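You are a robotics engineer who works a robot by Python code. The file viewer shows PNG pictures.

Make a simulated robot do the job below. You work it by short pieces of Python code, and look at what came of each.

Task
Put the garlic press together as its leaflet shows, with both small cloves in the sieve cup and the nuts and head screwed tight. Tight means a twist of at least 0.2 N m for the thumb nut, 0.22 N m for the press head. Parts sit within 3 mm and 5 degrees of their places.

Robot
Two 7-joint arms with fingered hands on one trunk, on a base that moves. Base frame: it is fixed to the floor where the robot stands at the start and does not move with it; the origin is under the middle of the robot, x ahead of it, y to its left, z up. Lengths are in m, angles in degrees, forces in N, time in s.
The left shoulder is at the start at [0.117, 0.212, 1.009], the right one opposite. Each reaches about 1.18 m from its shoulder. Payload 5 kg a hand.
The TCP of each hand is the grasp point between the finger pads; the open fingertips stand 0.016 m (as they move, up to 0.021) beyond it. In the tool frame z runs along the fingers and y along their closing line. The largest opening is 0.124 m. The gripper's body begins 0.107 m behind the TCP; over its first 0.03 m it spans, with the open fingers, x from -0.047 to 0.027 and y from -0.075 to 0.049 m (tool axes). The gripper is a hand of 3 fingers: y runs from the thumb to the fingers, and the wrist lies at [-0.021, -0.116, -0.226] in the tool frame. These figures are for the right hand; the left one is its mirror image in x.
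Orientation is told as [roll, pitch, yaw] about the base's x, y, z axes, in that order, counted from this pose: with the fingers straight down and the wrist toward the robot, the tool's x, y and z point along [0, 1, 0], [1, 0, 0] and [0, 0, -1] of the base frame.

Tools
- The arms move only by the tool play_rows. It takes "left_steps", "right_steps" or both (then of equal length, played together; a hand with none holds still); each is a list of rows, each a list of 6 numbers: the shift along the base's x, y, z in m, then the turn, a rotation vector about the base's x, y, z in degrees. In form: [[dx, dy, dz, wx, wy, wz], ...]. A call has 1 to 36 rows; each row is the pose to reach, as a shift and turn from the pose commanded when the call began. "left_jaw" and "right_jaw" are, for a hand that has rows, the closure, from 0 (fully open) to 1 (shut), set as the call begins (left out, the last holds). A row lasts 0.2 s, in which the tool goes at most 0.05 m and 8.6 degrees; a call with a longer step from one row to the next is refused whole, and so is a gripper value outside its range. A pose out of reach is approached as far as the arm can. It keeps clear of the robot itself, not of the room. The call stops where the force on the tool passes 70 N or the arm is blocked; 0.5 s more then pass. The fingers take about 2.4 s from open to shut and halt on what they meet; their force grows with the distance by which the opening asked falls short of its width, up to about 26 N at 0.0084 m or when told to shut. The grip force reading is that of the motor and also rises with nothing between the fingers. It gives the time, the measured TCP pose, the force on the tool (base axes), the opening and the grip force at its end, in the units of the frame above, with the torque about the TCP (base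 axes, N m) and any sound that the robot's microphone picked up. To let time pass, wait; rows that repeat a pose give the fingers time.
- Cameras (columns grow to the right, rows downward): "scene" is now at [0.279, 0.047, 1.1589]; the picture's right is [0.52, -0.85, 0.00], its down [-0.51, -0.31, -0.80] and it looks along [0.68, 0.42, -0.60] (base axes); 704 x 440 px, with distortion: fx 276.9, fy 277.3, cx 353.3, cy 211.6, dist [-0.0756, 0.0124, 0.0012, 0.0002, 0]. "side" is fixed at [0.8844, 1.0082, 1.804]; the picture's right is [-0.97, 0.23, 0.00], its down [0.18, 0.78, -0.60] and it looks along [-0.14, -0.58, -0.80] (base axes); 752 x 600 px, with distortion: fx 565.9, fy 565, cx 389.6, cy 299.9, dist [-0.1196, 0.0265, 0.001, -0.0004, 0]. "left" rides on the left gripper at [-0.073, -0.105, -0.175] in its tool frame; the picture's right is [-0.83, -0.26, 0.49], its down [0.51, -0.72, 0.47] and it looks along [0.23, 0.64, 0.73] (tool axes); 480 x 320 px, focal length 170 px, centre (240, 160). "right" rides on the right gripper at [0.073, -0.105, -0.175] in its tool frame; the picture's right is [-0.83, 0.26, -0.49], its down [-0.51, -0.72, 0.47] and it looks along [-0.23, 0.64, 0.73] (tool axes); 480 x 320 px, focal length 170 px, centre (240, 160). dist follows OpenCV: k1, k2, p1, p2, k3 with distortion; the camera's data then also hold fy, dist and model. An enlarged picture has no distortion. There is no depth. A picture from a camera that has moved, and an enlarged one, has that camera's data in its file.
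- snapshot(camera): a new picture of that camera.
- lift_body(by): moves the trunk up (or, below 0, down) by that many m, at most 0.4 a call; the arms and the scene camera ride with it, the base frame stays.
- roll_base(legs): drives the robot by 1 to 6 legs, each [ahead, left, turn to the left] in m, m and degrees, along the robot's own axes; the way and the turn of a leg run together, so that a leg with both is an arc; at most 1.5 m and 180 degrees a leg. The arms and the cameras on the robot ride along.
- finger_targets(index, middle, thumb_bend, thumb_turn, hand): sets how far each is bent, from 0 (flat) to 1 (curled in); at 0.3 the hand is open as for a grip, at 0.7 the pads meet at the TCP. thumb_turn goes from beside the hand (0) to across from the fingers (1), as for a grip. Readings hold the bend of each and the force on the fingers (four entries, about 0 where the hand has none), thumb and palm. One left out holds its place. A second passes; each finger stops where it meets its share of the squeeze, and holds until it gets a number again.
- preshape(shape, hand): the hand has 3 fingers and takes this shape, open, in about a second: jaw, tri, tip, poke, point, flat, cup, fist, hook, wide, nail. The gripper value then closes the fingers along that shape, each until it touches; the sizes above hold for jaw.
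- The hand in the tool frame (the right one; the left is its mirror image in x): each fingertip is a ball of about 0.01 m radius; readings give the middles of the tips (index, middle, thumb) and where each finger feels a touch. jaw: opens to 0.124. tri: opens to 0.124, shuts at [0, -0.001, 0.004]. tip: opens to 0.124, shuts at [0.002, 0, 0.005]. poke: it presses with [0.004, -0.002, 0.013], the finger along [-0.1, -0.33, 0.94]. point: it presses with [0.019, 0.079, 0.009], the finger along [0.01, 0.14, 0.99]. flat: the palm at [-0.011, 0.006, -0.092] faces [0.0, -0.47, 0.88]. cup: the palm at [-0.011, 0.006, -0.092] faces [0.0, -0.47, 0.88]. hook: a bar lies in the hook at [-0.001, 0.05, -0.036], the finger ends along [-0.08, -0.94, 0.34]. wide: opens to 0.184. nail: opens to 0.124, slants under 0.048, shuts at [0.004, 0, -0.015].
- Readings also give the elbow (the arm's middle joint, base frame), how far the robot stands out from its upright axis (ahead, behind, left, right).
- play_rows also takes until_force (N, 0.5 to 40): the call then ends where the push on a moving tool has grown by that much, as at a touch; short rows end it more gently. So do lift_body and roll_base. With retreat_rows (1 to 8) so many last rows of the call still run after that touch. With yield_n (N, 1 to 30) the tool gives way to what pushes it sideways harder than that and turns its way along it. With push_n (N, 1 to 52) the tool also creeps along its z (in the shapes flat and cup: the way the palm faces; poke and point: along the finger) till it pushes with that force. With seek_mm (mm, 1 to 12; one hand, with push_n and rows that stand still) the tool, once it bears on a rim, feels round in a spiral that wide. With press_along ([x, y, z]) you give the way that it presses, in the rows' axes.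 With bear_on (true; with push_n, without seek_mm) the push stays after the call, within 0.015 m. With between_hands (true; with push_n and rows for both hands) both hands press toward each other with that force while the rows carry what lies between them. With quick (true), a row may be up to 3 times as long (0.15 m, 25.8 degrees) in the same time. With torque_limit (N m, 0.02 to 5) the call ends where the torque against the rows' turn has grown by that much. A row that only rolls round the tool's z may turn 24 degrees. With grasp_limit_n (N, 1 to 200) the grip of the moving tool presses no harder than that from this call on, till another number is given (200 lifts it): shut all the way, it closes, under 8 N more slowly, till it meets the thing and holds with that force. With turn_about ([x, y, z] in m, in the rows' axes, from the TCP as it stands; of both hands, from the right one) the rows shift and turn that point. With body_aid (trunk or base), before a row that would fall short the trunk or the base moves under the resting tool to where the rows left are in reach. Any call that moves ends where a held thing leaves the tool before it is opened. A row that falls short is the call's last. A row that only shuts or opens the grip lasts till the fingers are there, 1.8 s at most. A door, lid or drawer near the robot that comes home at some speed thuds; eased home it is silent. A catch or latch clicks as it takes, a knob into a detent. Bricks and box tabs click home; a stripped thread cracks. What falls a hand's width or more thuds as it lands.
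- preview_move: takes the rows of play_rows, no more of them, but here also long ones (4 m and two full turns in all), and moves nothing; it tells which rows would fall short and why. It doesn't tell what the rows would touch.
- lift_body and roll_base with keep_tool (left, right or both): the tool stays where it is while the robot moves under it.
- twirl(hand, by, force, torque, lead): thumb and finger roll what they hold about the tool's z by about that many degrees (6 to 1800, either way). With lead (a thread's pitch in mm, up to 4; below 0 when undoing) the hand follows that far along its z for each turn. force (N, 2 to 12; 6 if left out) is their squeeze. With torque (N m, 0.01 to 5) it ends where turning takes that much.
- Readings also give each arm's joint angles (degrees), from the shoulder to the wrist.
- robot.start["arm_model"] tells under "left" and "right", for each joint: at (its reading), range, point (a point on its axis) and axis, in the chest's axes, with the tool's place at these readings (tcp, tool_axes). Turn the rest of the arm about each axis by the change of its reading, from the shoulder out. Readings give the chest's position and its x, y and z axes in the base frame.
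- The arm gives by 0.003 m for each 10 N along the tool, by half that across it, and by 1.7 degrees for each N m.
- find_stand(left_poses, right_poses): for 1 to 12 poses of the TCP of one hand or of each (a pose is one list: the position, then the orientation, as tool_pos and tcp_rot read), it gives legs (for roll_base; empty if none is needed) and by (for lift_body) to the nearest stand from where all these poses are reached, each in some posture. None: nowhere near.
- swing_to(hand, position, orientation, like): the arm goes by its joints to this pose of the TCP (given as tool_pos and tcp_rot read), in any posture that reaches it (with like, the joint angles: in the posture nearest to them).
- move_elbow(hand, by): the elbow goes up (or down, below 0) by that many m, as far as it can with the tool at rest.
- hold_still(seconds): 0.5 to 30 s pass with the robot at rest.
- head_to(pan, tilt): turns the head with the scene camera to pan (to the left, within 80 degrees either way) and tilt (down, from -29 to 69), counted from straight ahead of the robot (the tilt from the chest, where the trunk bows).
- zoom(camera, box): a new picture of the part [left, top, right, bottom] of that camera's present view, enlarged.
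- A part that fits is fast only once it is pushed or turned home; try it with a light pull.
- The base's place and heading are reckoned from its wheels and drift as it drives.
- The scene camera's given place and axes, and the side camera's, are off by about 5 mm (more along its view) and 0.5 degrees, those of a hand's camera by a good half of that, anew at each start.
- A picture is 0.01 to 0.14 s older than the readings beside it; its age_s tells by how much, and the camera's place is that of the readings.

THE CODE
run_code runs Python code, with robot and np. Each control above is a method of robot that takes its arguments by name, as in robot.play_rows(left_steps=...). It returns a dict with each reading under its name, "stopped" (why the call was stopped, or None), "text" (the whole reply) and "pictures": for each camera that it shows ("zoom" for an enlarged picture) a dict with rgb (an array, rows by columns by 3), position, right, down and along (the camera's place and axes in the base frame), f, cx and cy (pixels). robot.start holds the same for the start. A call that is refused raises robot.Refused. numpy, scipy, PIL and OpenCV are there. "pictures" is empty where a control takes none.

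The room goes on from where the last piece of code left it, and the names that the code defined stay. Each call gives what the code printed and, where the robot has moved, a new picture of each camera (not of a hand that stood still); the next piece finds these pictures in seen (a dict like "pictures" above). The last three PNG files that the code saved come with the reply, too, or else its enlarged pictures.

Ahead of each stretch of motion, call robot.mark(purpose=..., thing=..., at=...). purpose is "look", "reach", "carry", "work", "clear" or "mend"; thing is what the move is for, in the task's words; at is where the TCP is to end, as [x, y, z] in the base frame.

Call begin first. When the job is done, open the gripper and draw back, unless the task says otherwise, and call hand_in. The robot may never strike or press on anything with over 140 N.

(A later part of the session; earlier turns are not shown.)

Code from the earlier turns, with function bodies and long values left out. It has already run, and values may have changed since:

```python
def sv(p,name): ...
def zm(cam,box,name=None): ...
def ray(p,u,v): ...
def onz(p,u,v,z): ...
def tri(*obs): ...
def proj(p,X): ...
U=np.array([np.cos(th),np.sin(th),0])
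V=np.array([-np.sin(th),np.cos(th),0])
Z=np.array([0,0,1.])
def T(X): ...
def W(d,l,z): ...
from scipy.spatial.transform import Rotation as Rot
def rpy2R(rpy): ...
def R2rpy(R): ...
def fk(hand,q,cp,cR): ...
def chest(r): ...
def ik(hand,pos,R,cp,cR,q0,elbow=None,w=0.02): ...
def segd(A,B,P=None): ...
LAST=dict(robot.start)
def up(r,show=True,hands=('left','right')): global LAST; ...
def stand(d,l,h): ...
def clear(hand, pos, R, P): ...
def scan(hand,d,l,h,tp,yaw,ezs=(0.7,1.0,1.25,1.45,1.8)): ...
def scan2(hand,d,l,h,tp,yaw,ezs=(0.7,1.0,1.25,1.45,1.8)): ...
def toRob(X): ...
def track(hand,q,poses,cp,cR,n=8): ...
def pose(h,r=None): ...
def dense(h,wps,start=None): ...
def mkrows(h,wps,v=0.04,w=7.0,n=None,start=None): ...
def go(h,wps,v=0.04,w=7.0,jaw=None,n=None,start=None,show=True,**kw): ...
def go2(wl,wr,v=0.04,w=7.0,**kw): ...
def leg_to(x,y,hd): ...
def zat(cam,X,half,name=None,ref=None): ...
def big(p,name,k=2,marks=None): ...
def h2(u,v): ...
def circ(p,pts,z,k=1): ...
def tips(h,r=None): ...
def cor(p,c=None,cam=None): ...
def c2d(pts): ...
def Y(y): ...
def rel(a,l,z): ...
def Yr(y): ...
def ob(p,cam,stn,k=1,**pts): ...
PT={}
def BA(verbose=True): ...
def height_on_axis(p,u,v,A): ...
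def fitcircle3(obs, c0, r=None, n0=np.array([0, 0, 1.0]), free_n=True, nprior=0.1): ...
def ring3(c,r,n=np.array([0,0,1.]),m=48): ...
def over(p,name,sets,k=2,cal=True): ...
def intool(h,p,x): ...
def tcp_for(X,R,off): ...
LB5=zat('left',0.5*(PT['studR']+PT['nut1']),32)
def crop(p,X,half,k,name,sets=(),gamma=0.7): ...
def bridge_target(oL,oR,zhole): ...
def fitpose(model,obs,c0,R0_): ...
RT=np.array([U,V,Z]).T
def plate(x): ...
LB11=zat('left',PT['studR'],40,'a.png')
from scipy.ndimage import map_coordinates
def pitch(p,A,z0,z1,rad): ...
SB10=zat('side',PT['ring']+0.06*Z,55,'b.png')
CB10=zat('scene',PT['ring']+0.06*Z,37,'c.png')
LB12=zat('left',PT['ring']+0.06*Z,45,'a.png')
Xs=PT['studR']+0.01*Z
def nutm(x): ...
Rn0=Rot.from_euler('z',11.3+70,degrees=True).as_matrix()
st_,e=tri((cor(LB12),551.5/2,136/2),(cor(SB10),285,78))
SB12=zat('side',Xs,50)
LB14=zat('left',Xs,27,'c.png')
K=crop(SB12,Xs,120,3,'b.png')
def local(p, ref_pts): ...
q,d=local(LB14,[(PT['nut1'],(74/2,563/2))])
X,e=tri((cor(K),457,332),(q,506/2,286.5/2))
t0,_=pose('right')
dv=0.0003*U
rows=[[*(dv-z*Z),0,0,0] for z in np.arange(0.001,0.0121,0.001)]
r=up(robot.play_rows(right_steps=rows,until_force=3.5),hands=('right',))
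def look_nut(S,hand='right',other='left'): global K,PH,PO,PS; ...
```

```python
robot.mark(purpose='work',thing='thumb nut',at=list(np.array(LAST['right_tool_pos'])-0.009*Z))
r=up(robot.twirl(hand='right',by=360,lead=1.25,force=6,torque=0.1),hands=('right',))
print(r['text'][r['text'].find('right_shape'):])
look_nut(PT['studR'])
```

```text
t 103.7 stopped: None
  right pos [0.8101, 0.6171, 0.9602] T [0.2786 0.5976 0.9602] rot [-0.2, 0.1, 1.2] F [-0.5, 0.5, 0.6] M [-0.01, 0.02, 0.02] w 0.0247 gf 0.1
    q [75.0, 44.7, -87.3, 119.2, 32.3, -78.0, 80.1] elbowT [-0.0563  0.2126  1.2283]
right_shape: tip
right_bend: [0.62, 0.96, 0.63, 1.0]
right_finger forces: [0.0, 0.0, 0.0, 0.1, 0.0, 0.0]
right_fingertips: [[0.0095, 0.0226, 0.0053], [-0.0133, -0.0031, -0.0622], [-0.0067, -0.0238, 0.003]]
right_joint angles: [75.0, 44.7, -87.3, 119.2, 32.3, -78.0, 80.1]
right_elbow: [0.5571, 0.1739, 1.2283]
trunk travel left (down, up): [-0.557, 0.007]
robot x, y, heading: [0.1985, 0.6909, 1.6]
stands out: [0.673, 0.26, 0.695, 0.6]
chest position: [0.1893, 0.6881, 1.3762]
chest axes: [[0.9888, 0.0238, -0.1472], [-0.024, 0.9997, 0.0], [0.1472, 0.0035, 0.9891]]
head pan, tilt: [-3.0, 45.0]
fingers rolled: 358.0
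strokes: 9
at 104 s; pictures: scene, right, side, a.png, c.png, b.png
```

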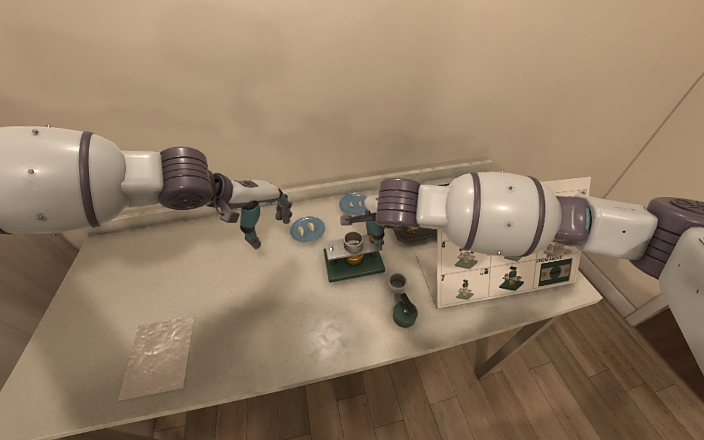

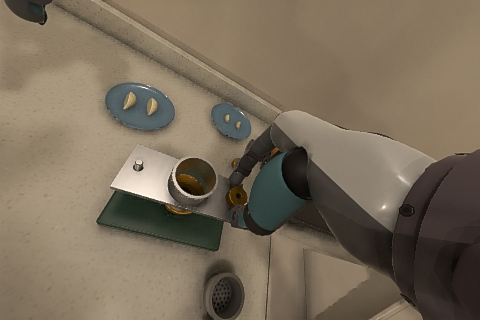

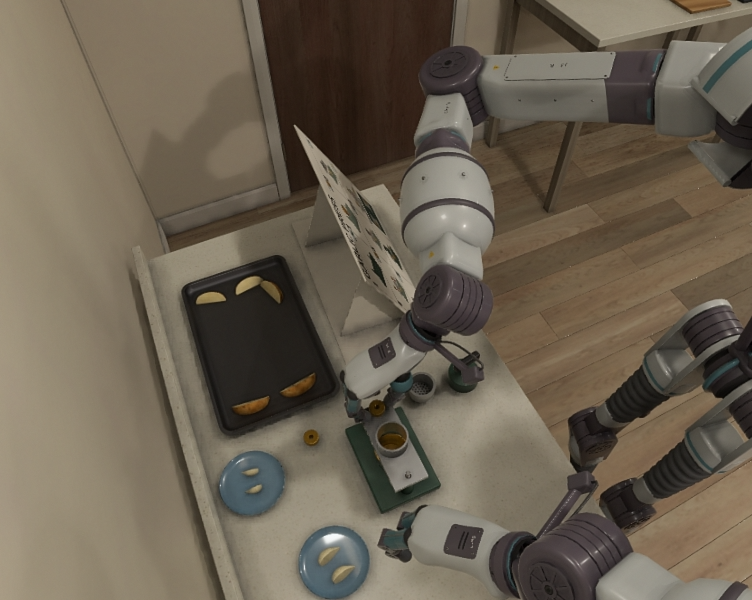

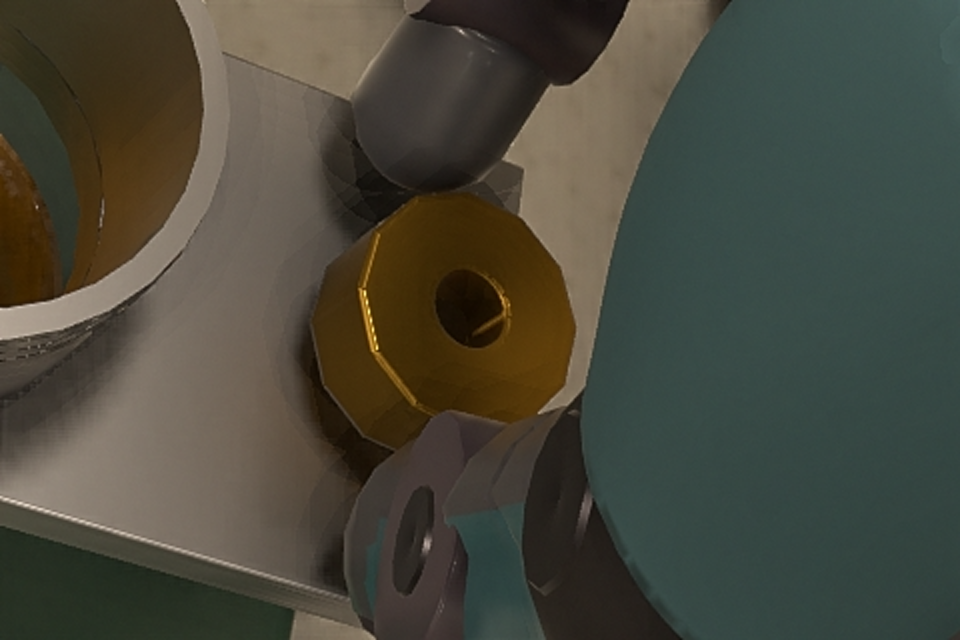

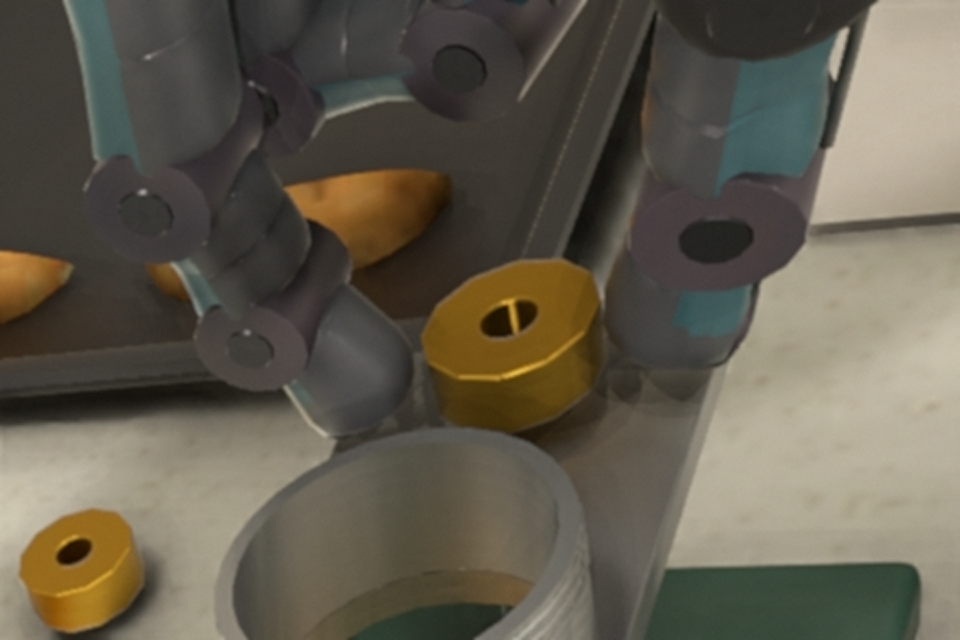

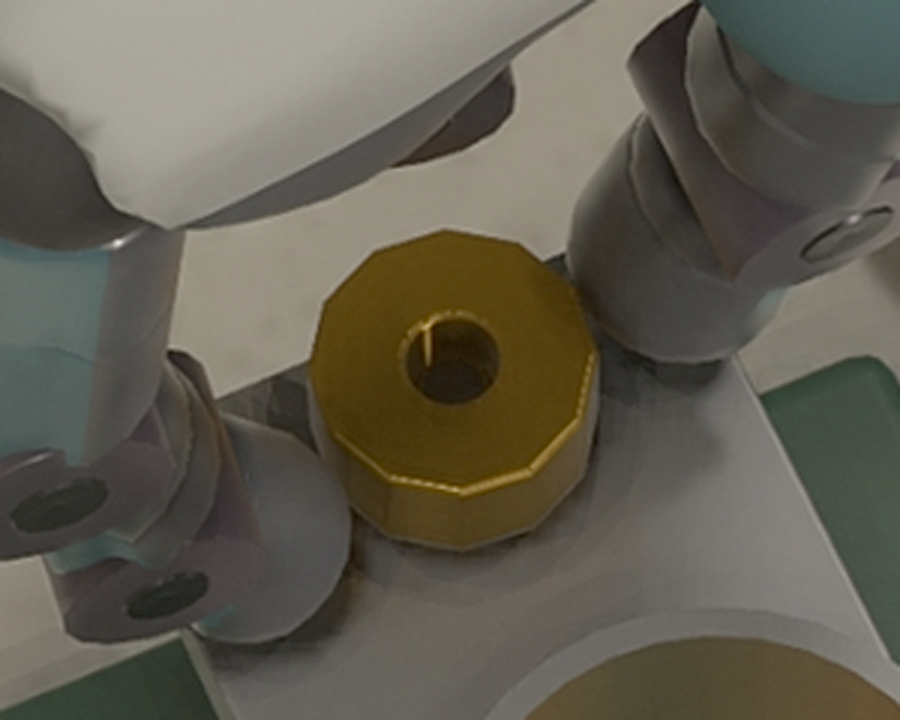

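```python
X,e=tri((cor(K),452,359),(cor(PO),509/2,318.5/2)); print('nut top',T(X),e)
r=up(robot.twirl(hand='right',by=1200,lead=1.25,force=6,torque=0.1),hands=('right',))
print(r['text'][r['text'].find('head pan'):], r['right_fingertips'])
look_nut(PT['studR'])
```

```text
nut top [0.2786 0.5971 0.9566] [0.0002, 0.0002]
t 144.5 stopped: the twist at the wrist rose to the torque asked for
  right pos [0.8092, 0.6184, 0.9568] T [0.278  0.599  0.9568] rot [0.8, -0.4, -20.7] F [0.0, -0.2, 0.1] M [0.01, -0.01, -0.01] w 0.0353 gf 0.1
    q [70.5, 39.3, -82.7, 117.7, 28.8, -95.0, 97.3] elbowT [-0.0364  0.2457  1.191 ]
head pan, tilt: [-3.0, 45.0]
fingers rolled: 491.0
strokes: 13
stopped: the twist at the wrist rose to the torque asked for [[0.0015, 0.0287, 0.0046], [-0.0135, -0.0042, -0.0572], [-0.0003, -0.0294, 0.0032]]
at 145 s; pictures: scene, right, side, a.png, c.png, b.png
```

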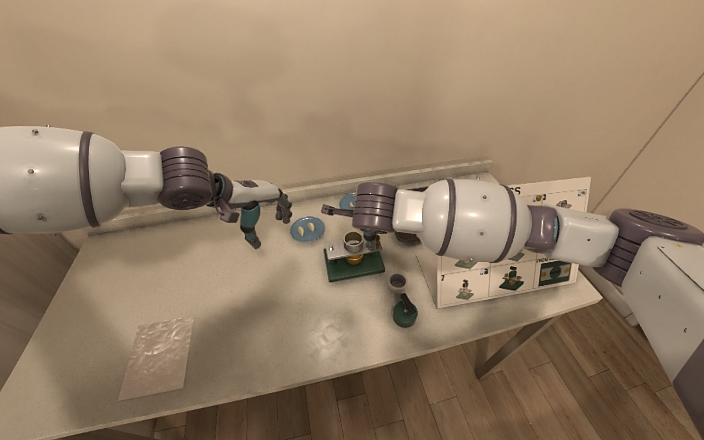

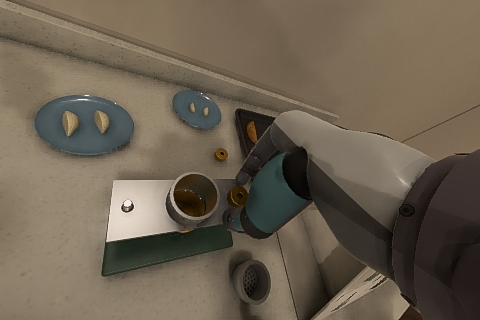

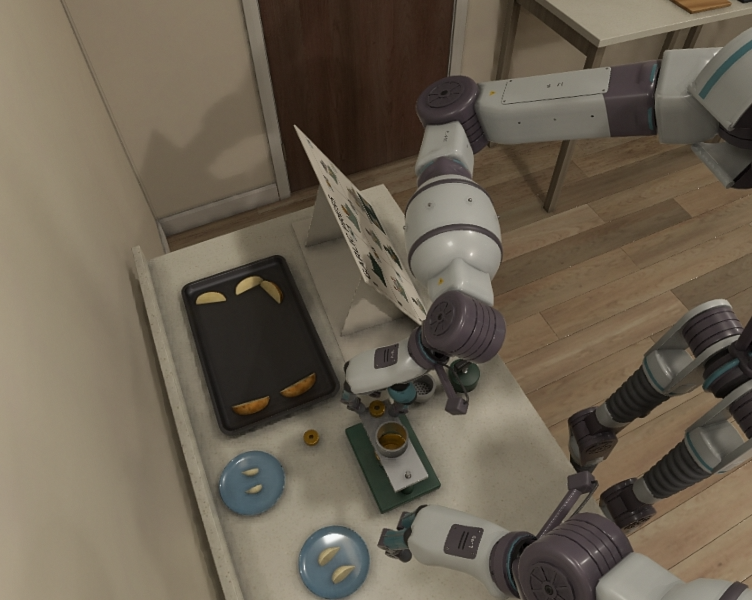

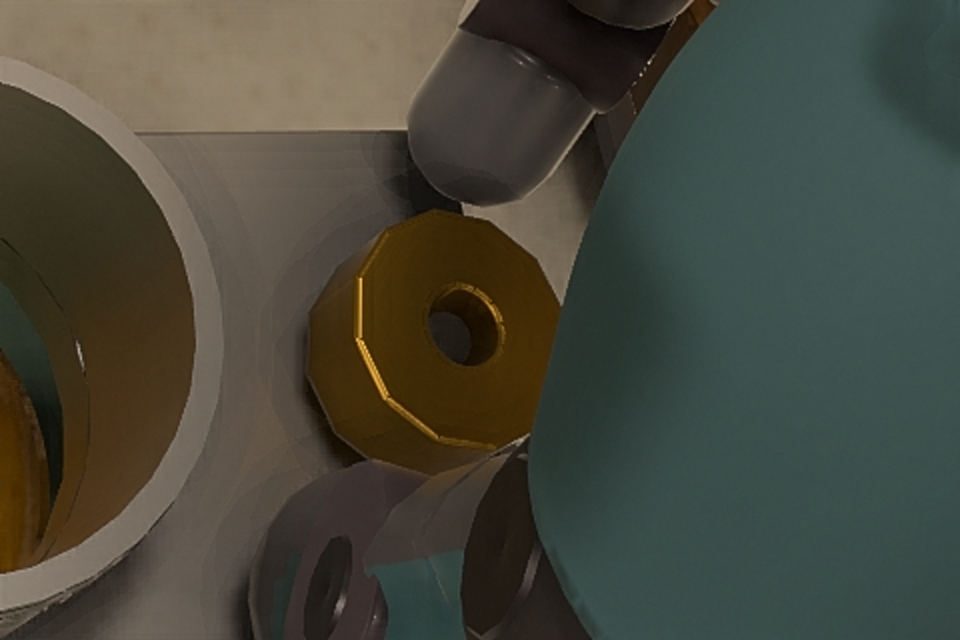

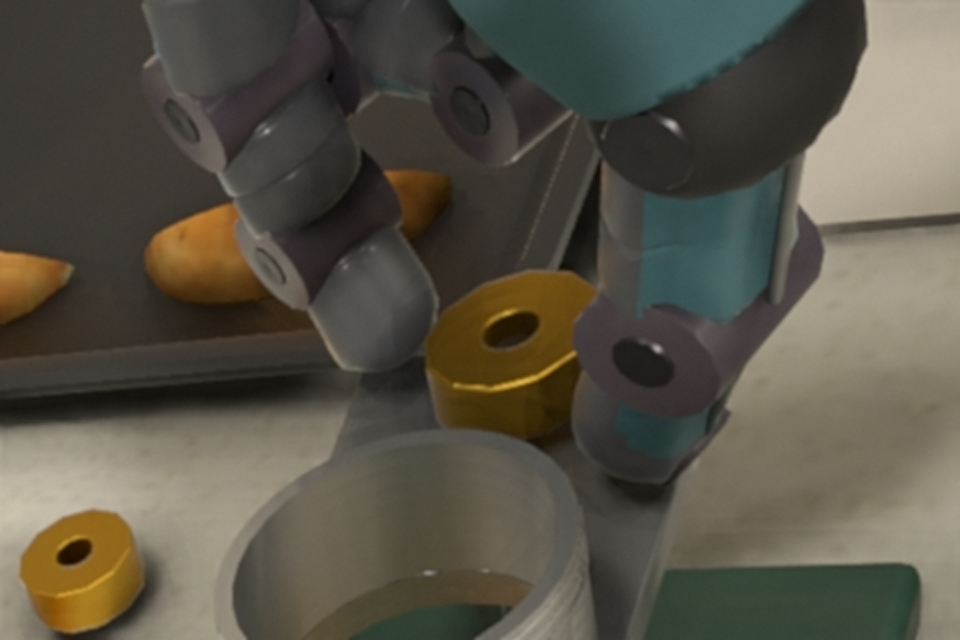

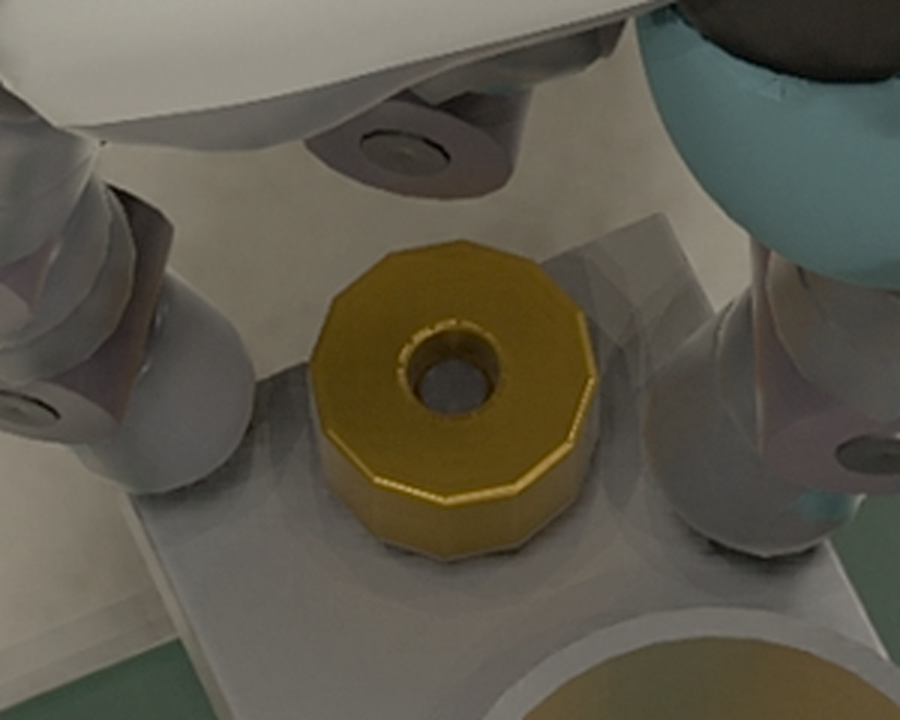

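```python
oS=(K,1,dict(c=(453,370),t0=(447,501),t1=(519,490),t2=(575,440),t3=(597,377),t11=(376,482),t10=(325,431),t6=(461,240),t5=(533,256),t7=(390,253),t8=(334,296),b0=(446,560),b1=(519,549),b11=(378,541)))
c,R,x,e=fitpose(nutm,[oS,(PO,2,dict(c=(511,330)))],PT['studR']+0.005*Z,Rn0)
print(T(c),RT.T@R[:,2],x[6:],e.round(1))
M=nutm(x[6:]); P3=np.array([c+R@np.array(v) for v in M.values()])
# plate top from its corners
cp_,Rp,xp,e=fitpose(plate,[(CB10,1,dict(FR=(526.5,253),BR=(493,158),FL=(204,315),BL=(184.5,214))),(SB10,1,dict(FR=(348,25),BR=(181,95),FL=(559.5,442),BL=(382,527))),
  (LB12,2,dict(FR=(679,125),BR=(460,144),FL=(540,580),BL=(310,554)))],W(0.279,0.657,0.937),RT)
print('plate',T(cp_),Rot.from_matrix(RT.T@Rp).as_rotvec(degrees=True),xp[6:],e.round(1))
hole=ring3(np.array([*PT['studR'][:2],cp_[2]]),0.0133)
over(PH,'a.png',[P3,hole,PT['studR'][None]]); over(PO,'c.png',[P3,hole])
RZ=zat('right',PT['studL'],27,'b.png')
```

```text
[0.2786 0.5973 0.9544] [-0.0005  0.0221  0.9998] [ 0.0896 -0.0816] [ 0.1 -0.1 -0.   0.1  0.1 -0.2 -0.   0.1  0.  -0.2 -0.1 -0.1  0.1 -0.1  0.1 -0.3 -0.1  0.2 -0.  -0.1  0.1  0.1  0.1  0.2  0.  -0.2 -0.1 -0.  -0.3  0.3]
plate [0.2794 0.6574 0.9371] [-0.2358 -0.5504  0.3415] [ 0.956  -1.2245] [ 0.3  0.7 -1.   0.6  0.3  0.9 -0.2  0.6 -0.2  0.3 -0.3  0.2  0.5  0.2  0.  -0.2 -0.4 -0.8  0.4 -0.4 -0.8 -0.4 -0.8 -0.6]
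at 145 s; pictures: a.png, c.png, b.png
```

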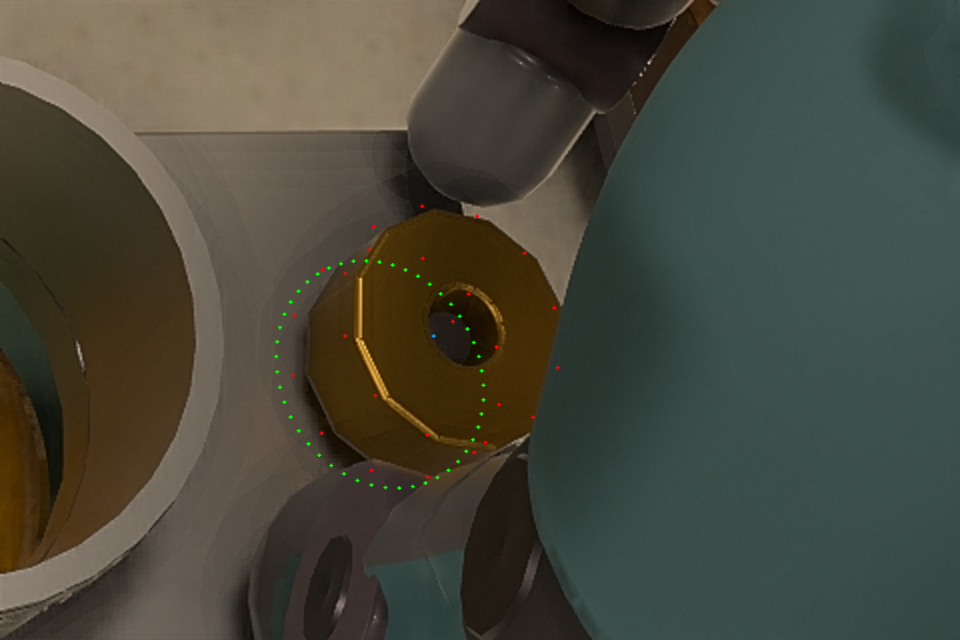

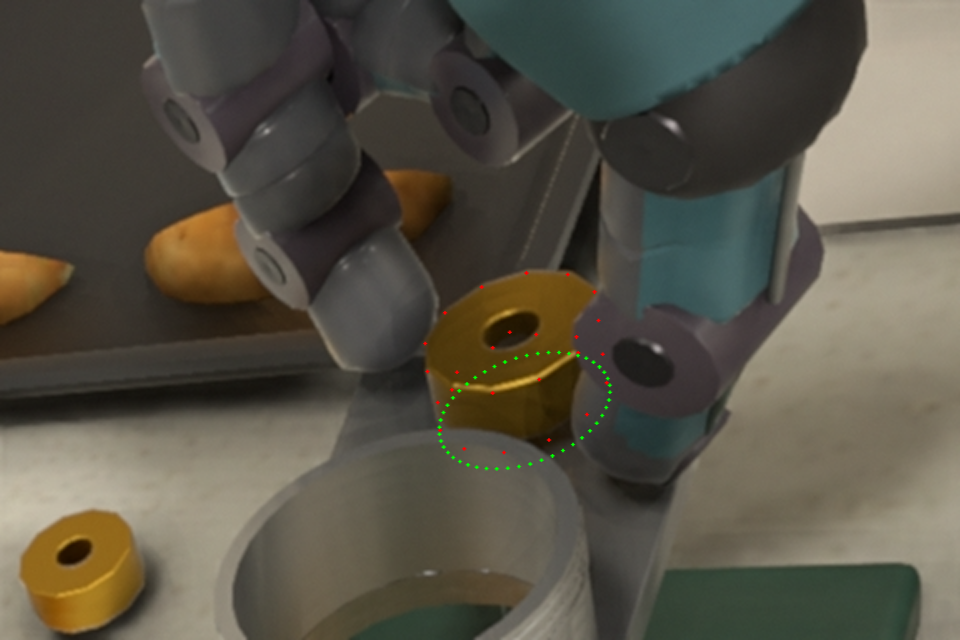

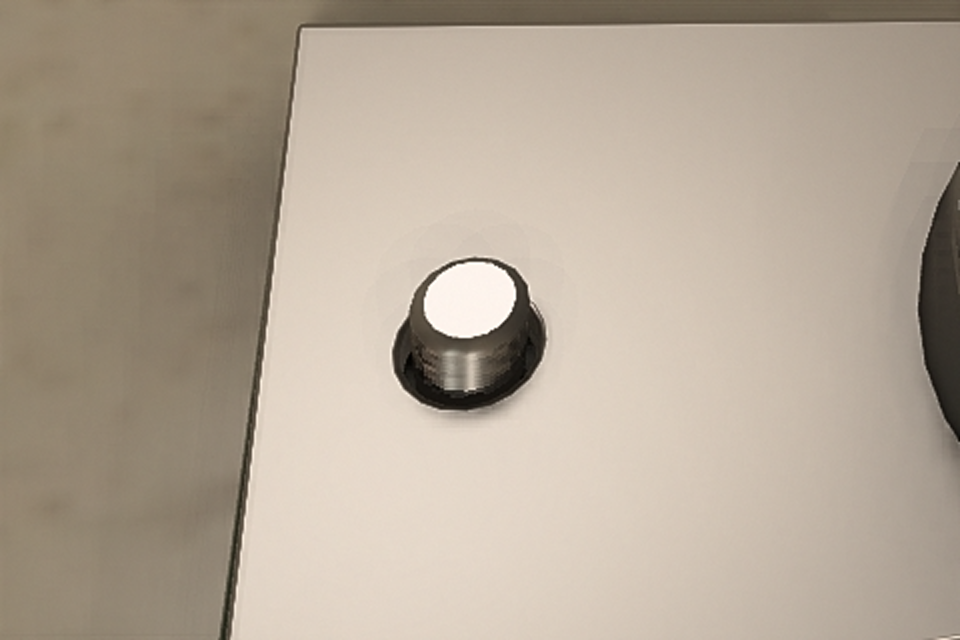

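```python
A=onz(cor(RZ),470/2,299/2,PT['studL'][2]); print(T(A),height_on_axis(RZ,469/2,347/2,A), circ(cor(RZ),[(393,355),(546,337),(458,410),(410,395),(520,385)],0.937,2))
A=onz(cor(LB11),497/2,319/2,PT['studR'][2]); print(T(A),height_on_axis(LB11,517/2,345/2,A))
SCn=robot.snapshot(camera='scene')['pictures']['scene']
a=zm('side',[345,385,410,437],'a.png')
b=zm('scene',[535,225,580,290],'b.png')
c_=zm('scene',[330,215,410,265],'c.png')
```

```text
[0.2794 0.7165 0.9494] (np.float64(0.9358925876114093), np.float64(3.7482311103128174e-05)) (array([0.7874, 0.7338, 0.937 ]), np.float64(0.005298848135459629), np.float64(5.564292935117907e-05))
[0.2782 0.5988 0.9494] (np.float64(0.9389115639432746), np.float64(7.197213314928586e-05))
at 145 s; pictures: a.png, b.png, c.png
```

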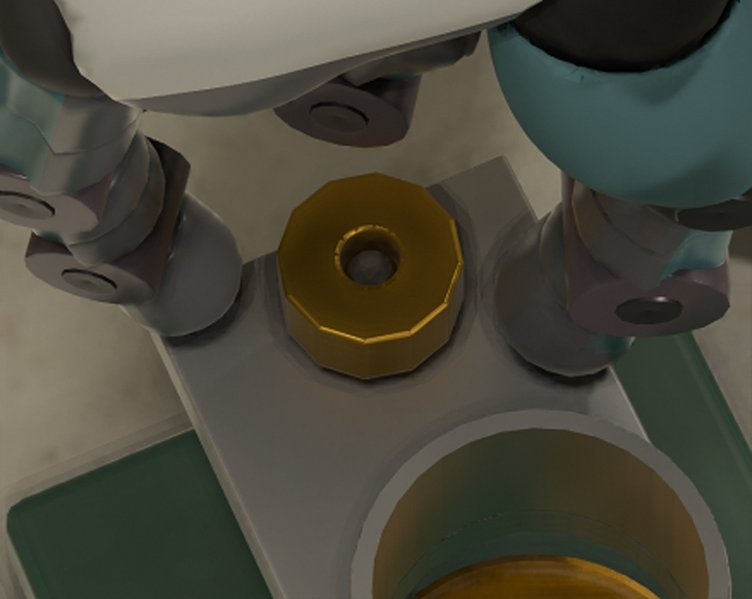

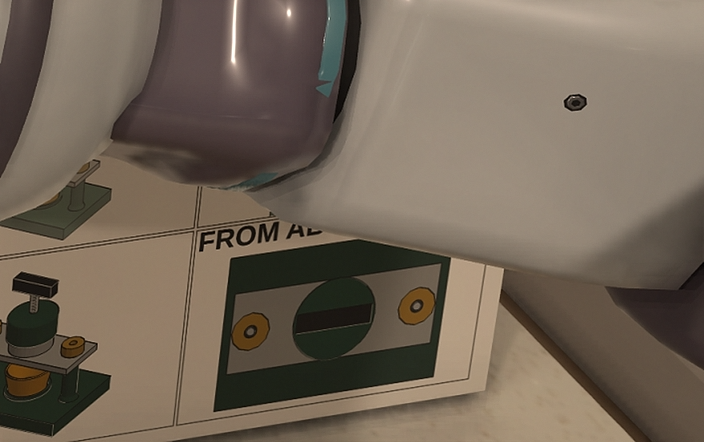

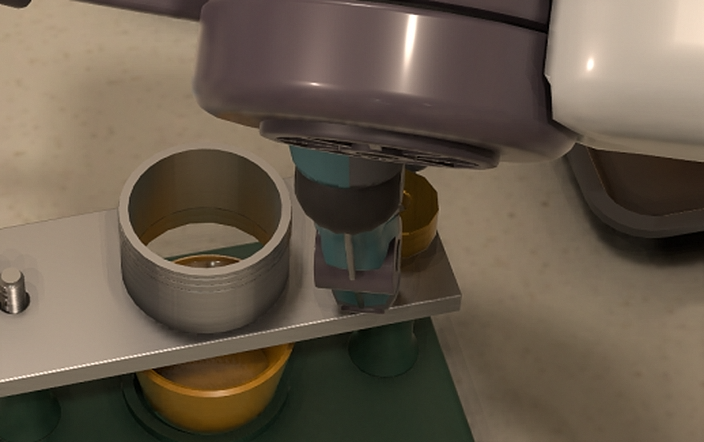

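```python
SR=np.array([*c[:2],0.0])
tg=tcp_for([SR[0],SR[1],0.9545],Y(-8),[0.001,-0.0003,0])
r=go('right',[(tg,Y(-8))],w=6)
print('err',T(r['right_tool_pos'])-T(tg))
r=up(robot.twirl(hand='right',by=1200,lead=0.75,force=8),hands=('right',))
print(r['text'][r['text'].find('head pan'):], r['right_fingertips'])
look_nut(PT['studR'])
```

```text
t 146.3 stopped: None
  right pos [0.8107, 0.6146, 0.9551] T [0.2787 0.595  0.9551] rot [0.1, 0.0, 3.4] F [0.1, 0.3, 1.0] M [0.0, -0.01, 0.03] w 0.0383 gf 0.1
    q [72.7, 45.3, -85.1, 118.9, 31.8, -76.3, 76.8] elbowT [-0.0671  0.2107  1.219 ]
err [-0.0001 -0.0012  0.0006]
t 185.2 stopped: it turns too hard, or the strokes slip, at about 0.53 N m
  right pos [0.8136, 0.6169, 0.9551] T [0.282  0.5967 0.9551] rot [0.1, -0.6, 15.7] F [0.2, -0.8, 0.2] M [0.0, 0.0, -0.03] w 0.0492 gf 0.0
    q [67.4, 47.2, -78.5, 118.1, 34.0, -68.6, 61.1] elbowT [-0.0898  0.2026  1.1964]
head pan, tilt: [-3.0, 45.0]
fingers rolled: 113.0
strokes: 6
stopped: it turns too hard, or the strokes slip, at about 0.53 N m [[0.0004, 0.0327, 0.005], [-0.0124, -0.0047, -0.0572], [-0.0003, -0.0342, 0.0028]]
at 185 s; pictures: scene, right, side, a.png, c.png, b.png
```

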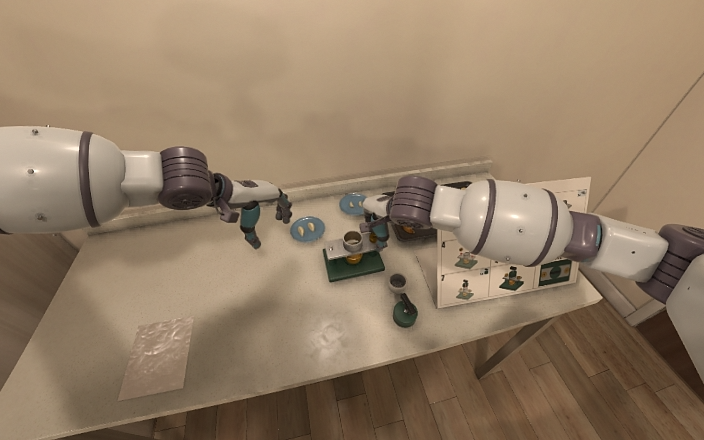

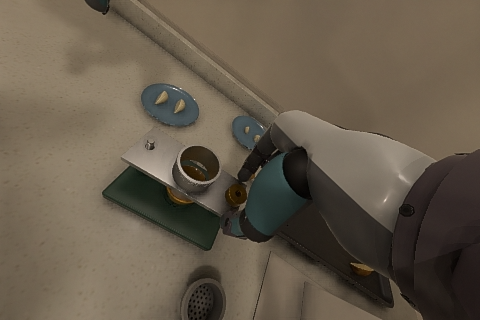

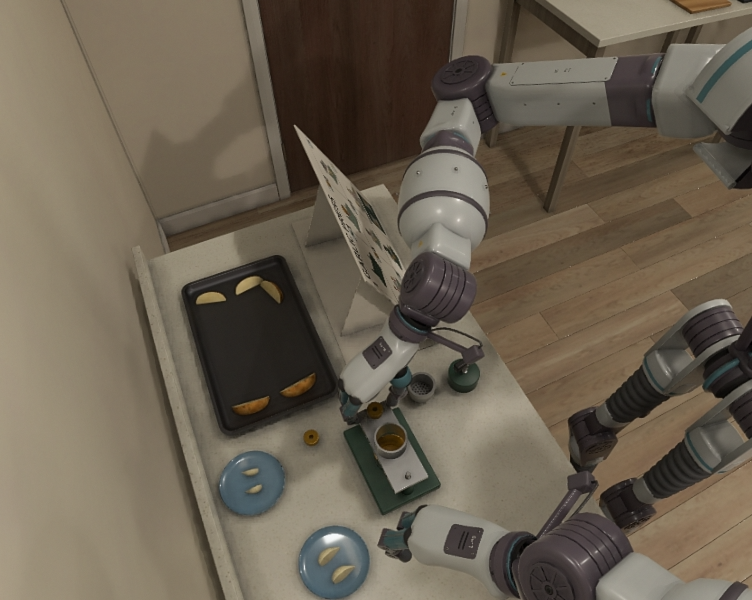

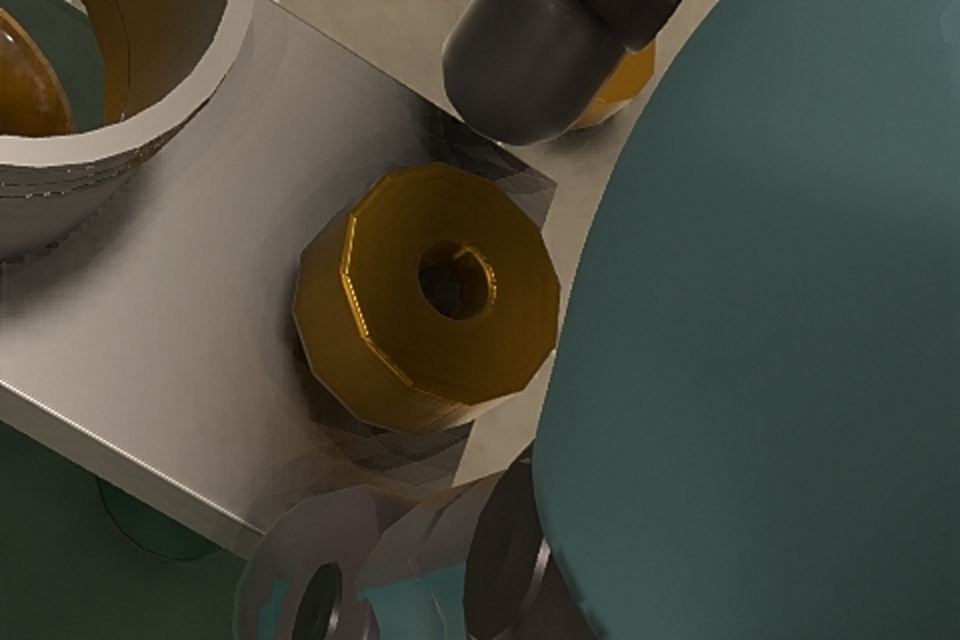

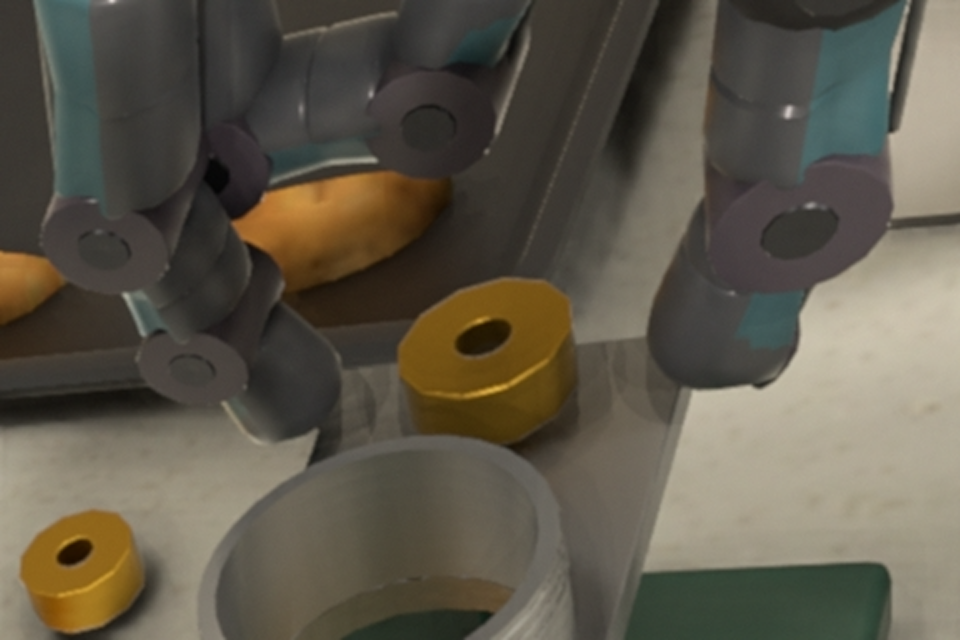

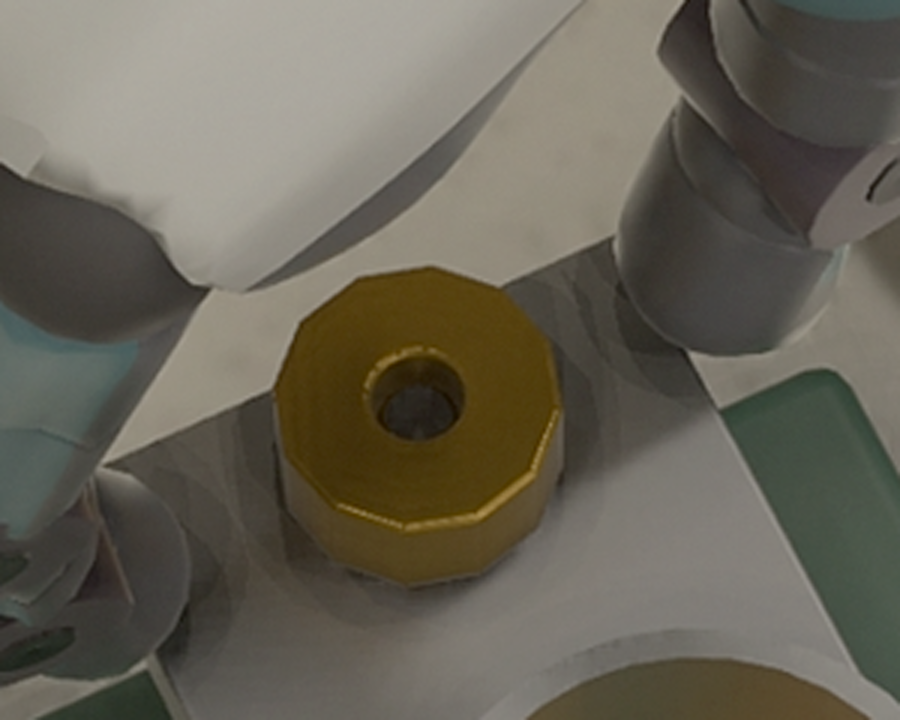

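```python
print([k for k in r.keys()])
oS=(K,1,dict(c=(419,395),t0=(405,528),t1=(479,518),t2=(535,473),t3=(558,408),t4=(548,342),t5=(503,289),t6=(432,267),t7=(357,276),t8=(300,322),t9=(275,390),t11=(337,505),b0=(406,586),b1=(479,576),b2=(538,531)))
Rn0=Rot.from_euler('z',11.3+66,degrees=True).as_matrix()
c,R,x,e=fitpose(nutm,[oS,(PO,2,dict(c=(483,337)))],PT['studR']+0.005*Z,Rn0)
print(T(c),RT.T@R[:,2],x[6:],e.round(1))
M=nutm(x[6:])
for p in (PO,PH): print({k:tuple((proj(cor(p),c+R@np.array(v))[0]*2).round().astype(int).tolist()) for k,v in M.items()})
S20=zat('side',PT['ring']+0.06*Z,55,'b.png'); C20=zat('scene',PT['ring']+0.06*Z,37,'c.png'); L20=zat('left',PT['ring']+0.06*Z,45,'a.png')
```

```text
['stopped', 'text', 'time', 'left_tool_pos', 'left_tcp_rot', 'left_contact_force', 'left_mean force', 'left_moment', 'left_grip_width', 'left_grasp_force', 'left_shape', 'left_bend', 'left_finger forces', 'left_fingertips', 'left_joint angles', 'left_elbow', 'right_tool_pos', 'right_tcp_rot', 'right_contact_force', 'right_mean force', 'right_moment', 'right_grip_width', 'right_grasp_force', 'right_shape', 'right_bend', 'right_finger forces', 'right_fingertips', 'right_joint angles', 'right_elbow', 'trunk travel left (down, up)', 'robot x, y, heading', 'stands out', 'chest position', 'chest axes', 'head pan, tilt', 'fingers rolled', 'strokes', 'pictures']
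[0.2828 0.5985 0.9545] [-0.0039  0.0034  1.    ] [ 0.0725 -0.8048] [-0.1  0.1  0.   0.1 -0.  -0.2  0.1 -0.1  0.3 -0.1  0.  -0.2 -0.2 -0.  -0.  -0.1  0.2  0.2  0.2 -0.   0.1 -0.4 -0.2  0.   0.1  0.1  0.1 -0.1 -0.2 -0.  -0.4
  0.4]
{'c': (481, 339), 't0': (421, 394), 'b0': (433, 451), 't1': (460, 399), 'b1': (471, 456), 't2': (506, 387), 'b2': (516, 445), 't3': (546, 362), 'b3': (554, 420), 't4': (568, 330), 'b4': (575, 390), 't5': (566, 302), 'b5': (573, 361), 't6': (541, 284), 'b6': (549, 343), 't7': (501, 281), 'b7': (510, 340), 't8': (457, 294), 'b8': (467, 352), 't9': (419, 318), 'b9': (431, 375), 't10': (398, 348), 'b10': (410, 404), 't11': (399, 376), 'b11': (411, 432)}
{'c': (447, 277), 't0': (379, 171), 'b0': (328, 214), 't1': (344, 212), 'b1': (292, 253), 't2': (335, 272), 'b2': (283, 312), 't3': (357, 335), 'b3': (304, 373), 't4': (405, 383), 'b4': (350, 418), 't5': (464, 401), 'b5': (406, 435), 't6': (516, 385), 'b6': (458, 419), 't7': (548, 341), 'b7': (489, 376), 't8': (552, 282), 'b8': (495, 319), 't9': (530, 223), 'b9': (473, 263), 't10': (486, 179), 'b10': (431, 220), 't11': (431, 160), 'b11': (378, 202)}
at 185 s; pictures: b.png, c.png, a.png
```

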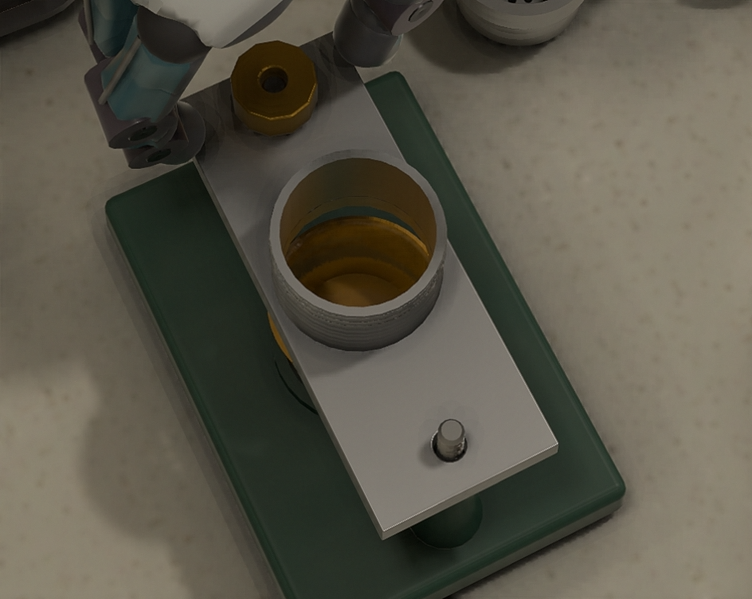

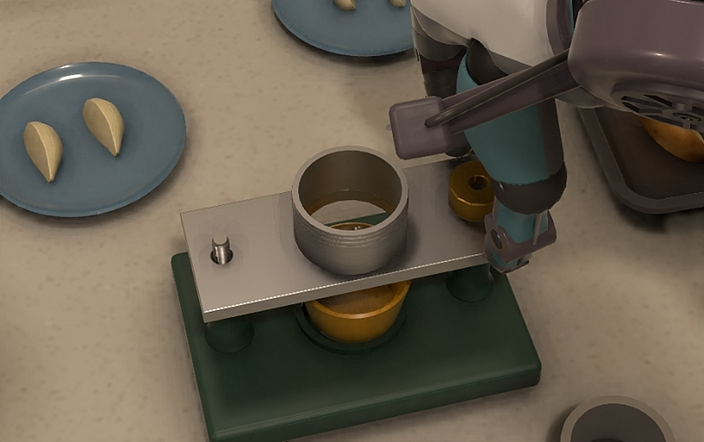

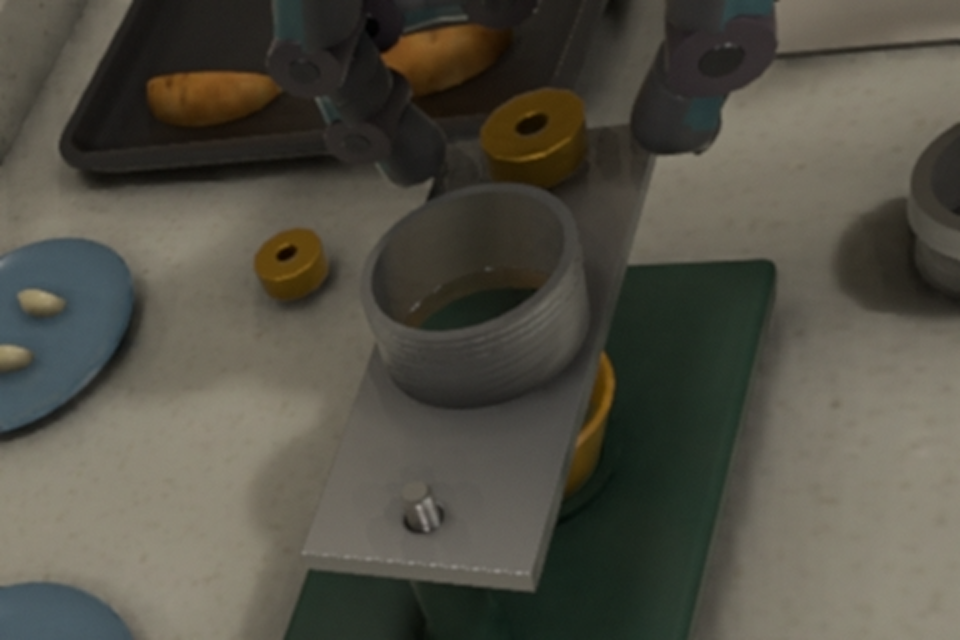

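```python
N1=PT['nut1']
Sa=zat('side',N1,50,'a.png'); La=zat('left',N1,27,'b.png'); Ca=zat('scene',N1,37,'c.png')
from scipy.ndimage import gaussian_filter
def ortho(p,c,z,half=0.03,res=0.0003):
    g=np.arange(-half,half,res); A,B=np.meshgrid(g,g)
    X=c*np.array([1,1,0])+z*Z+A.reshape(-1,1)*U+B.reshape(-1,1)*V
    uv=proj(cor(p),X); im=p['rgb'].astype(float).mean(2)
    o=map_coordinates(im,[uv[:,1],uv[:,0]],order=1,mode='nearest').reshape(A.shape)
    return o
def hp(o): o=np.log(o+1); return gaussian_filter(o,2)-gaussian_filter(o,8)
for cen in (W(0.40,0.62,0),W(0.38,0.66,0)):
  for p1,p2 in((Sa,La),(Sa,Ca),(LB5,Sa),(La,Ca)):
    zs=np.arange(0.852,0.868,0.0005); sc=[]
    for z in zs:
        a=hp(ortho(p1,cen,z,0.022)).ravel();b=hp(ortho(p2,cen,z,0.022)).ravel(); sc.append(np.corrcoef(a,b)[0,1])
    print(p1['cam'],p2['cam'],zs[np.argmax(sc)].round(4),np.max(sc).round(2))
```

```text
side left 0.8585 0.89
side scene 0.852 0.02
left side 0.859 0.72
left scene 0.868 0.07
side left 0.859 0.27
side scene 0.853 0.03
left side 0.852 0.08
left scene 0.8655 0.07
at 185 s; pictures: a.png, b.png, c.png
```

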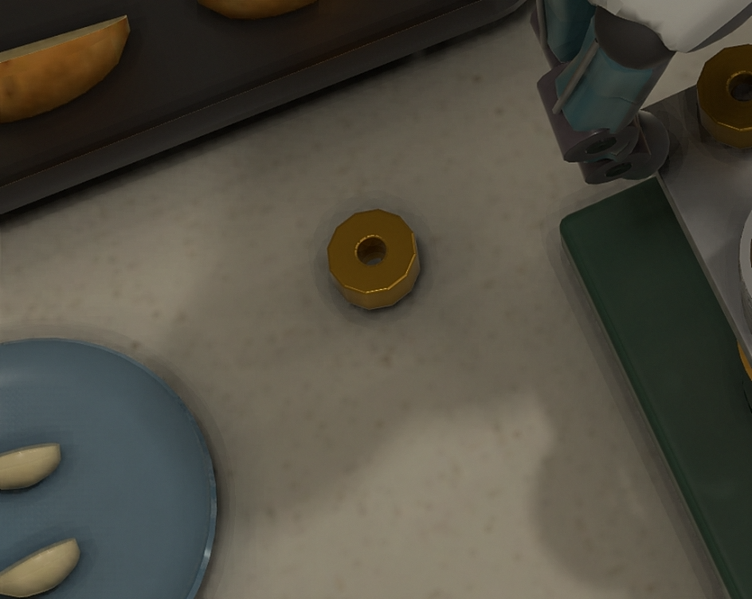

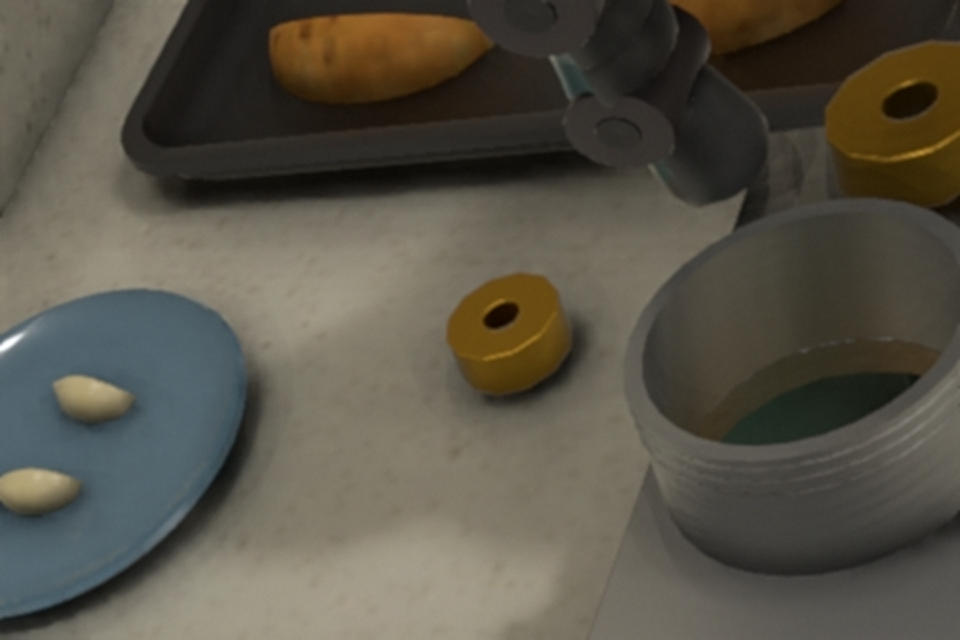

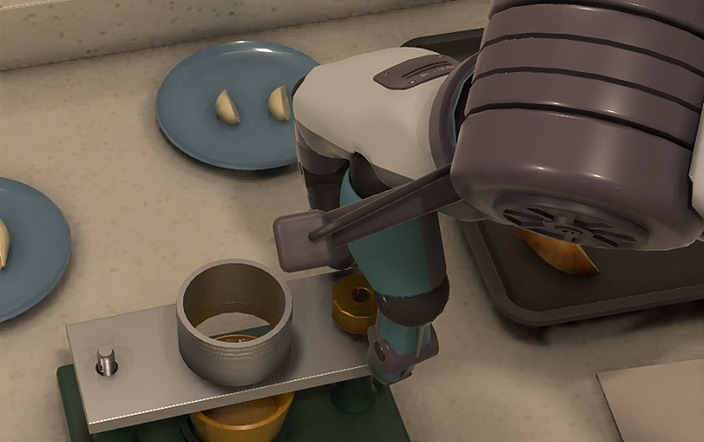

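```python
X,e=tri((cor(Sa),371,250),(cor(La),501/2,314.5/2)); print('nut1',T(X),e)
NR=c.copy()
t,R=pose('right'); tg=tcp_for([NR[0],NR[1],0.9562],Y(8),[0.001,0,0])
r=go('right',[(tg,Y(8))],n=2)
r=up(robot.play_rows(right_steps=[[0]*6]*7,right_jaw=1.0,grasp_limit_n=22),hands=('right',))
print(r['right_finger forces'],r['right_fingertips'],r.get('right_touch'),r.get('right_mean force'))
t,R=pose('right'); print('nut in tool',R.T@(NR-t))
```

```text
nut1 [0.3914 0.5651 0.8743] [0.0001, 0.0001]
t 186.1 stopped: None
  right pos [0.8151, 0.6166, 0.9557] T [0.2834 0.5961 0.9557] rot [-0.2, 0.0, 19.3] F [1.2, -0.3, 0.2] M [-0.02, -0.03, -0.02] w 0.0492 gf 0.1
    q [68.2, 47.4, -78.7, 117.4, 36.4, -66.6, 57.0] elbowT [-0.0852  0.1997  1.2047]
t 188.8 stopped: None
  right pos [0.8135, 0.6172, 0.9558] T [0.282  0.597  0.9558] rot [-0.1, 0.0, 19.3] F [-3.0, -0.3, 0.7] M [-0.03, 0.03, 0.06] w 0.0277 gf 21.7
    q [68.1, 47.5, -78.7, 117.6, 36.5, -66.5, 57.0] elbowT [-0.088   0.2005  1.2033]
[15.2, 0.0, 0.1, 0.1, 19.8, 0.0] [[0.0031, 0.0201, 0.0033], [-0.0112, -0.0039, -0.0689], [0.0001, -0.0202, 0.0041]] [[0.0011, 0.013, 0.0025], None, [0.0011, -0.0145, 0.0043]] [-1.02, -0.39, 0.65]
nut in tool [0.0013 0.001  0.0013]
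at 189 s; pictures: scene, right, side
```

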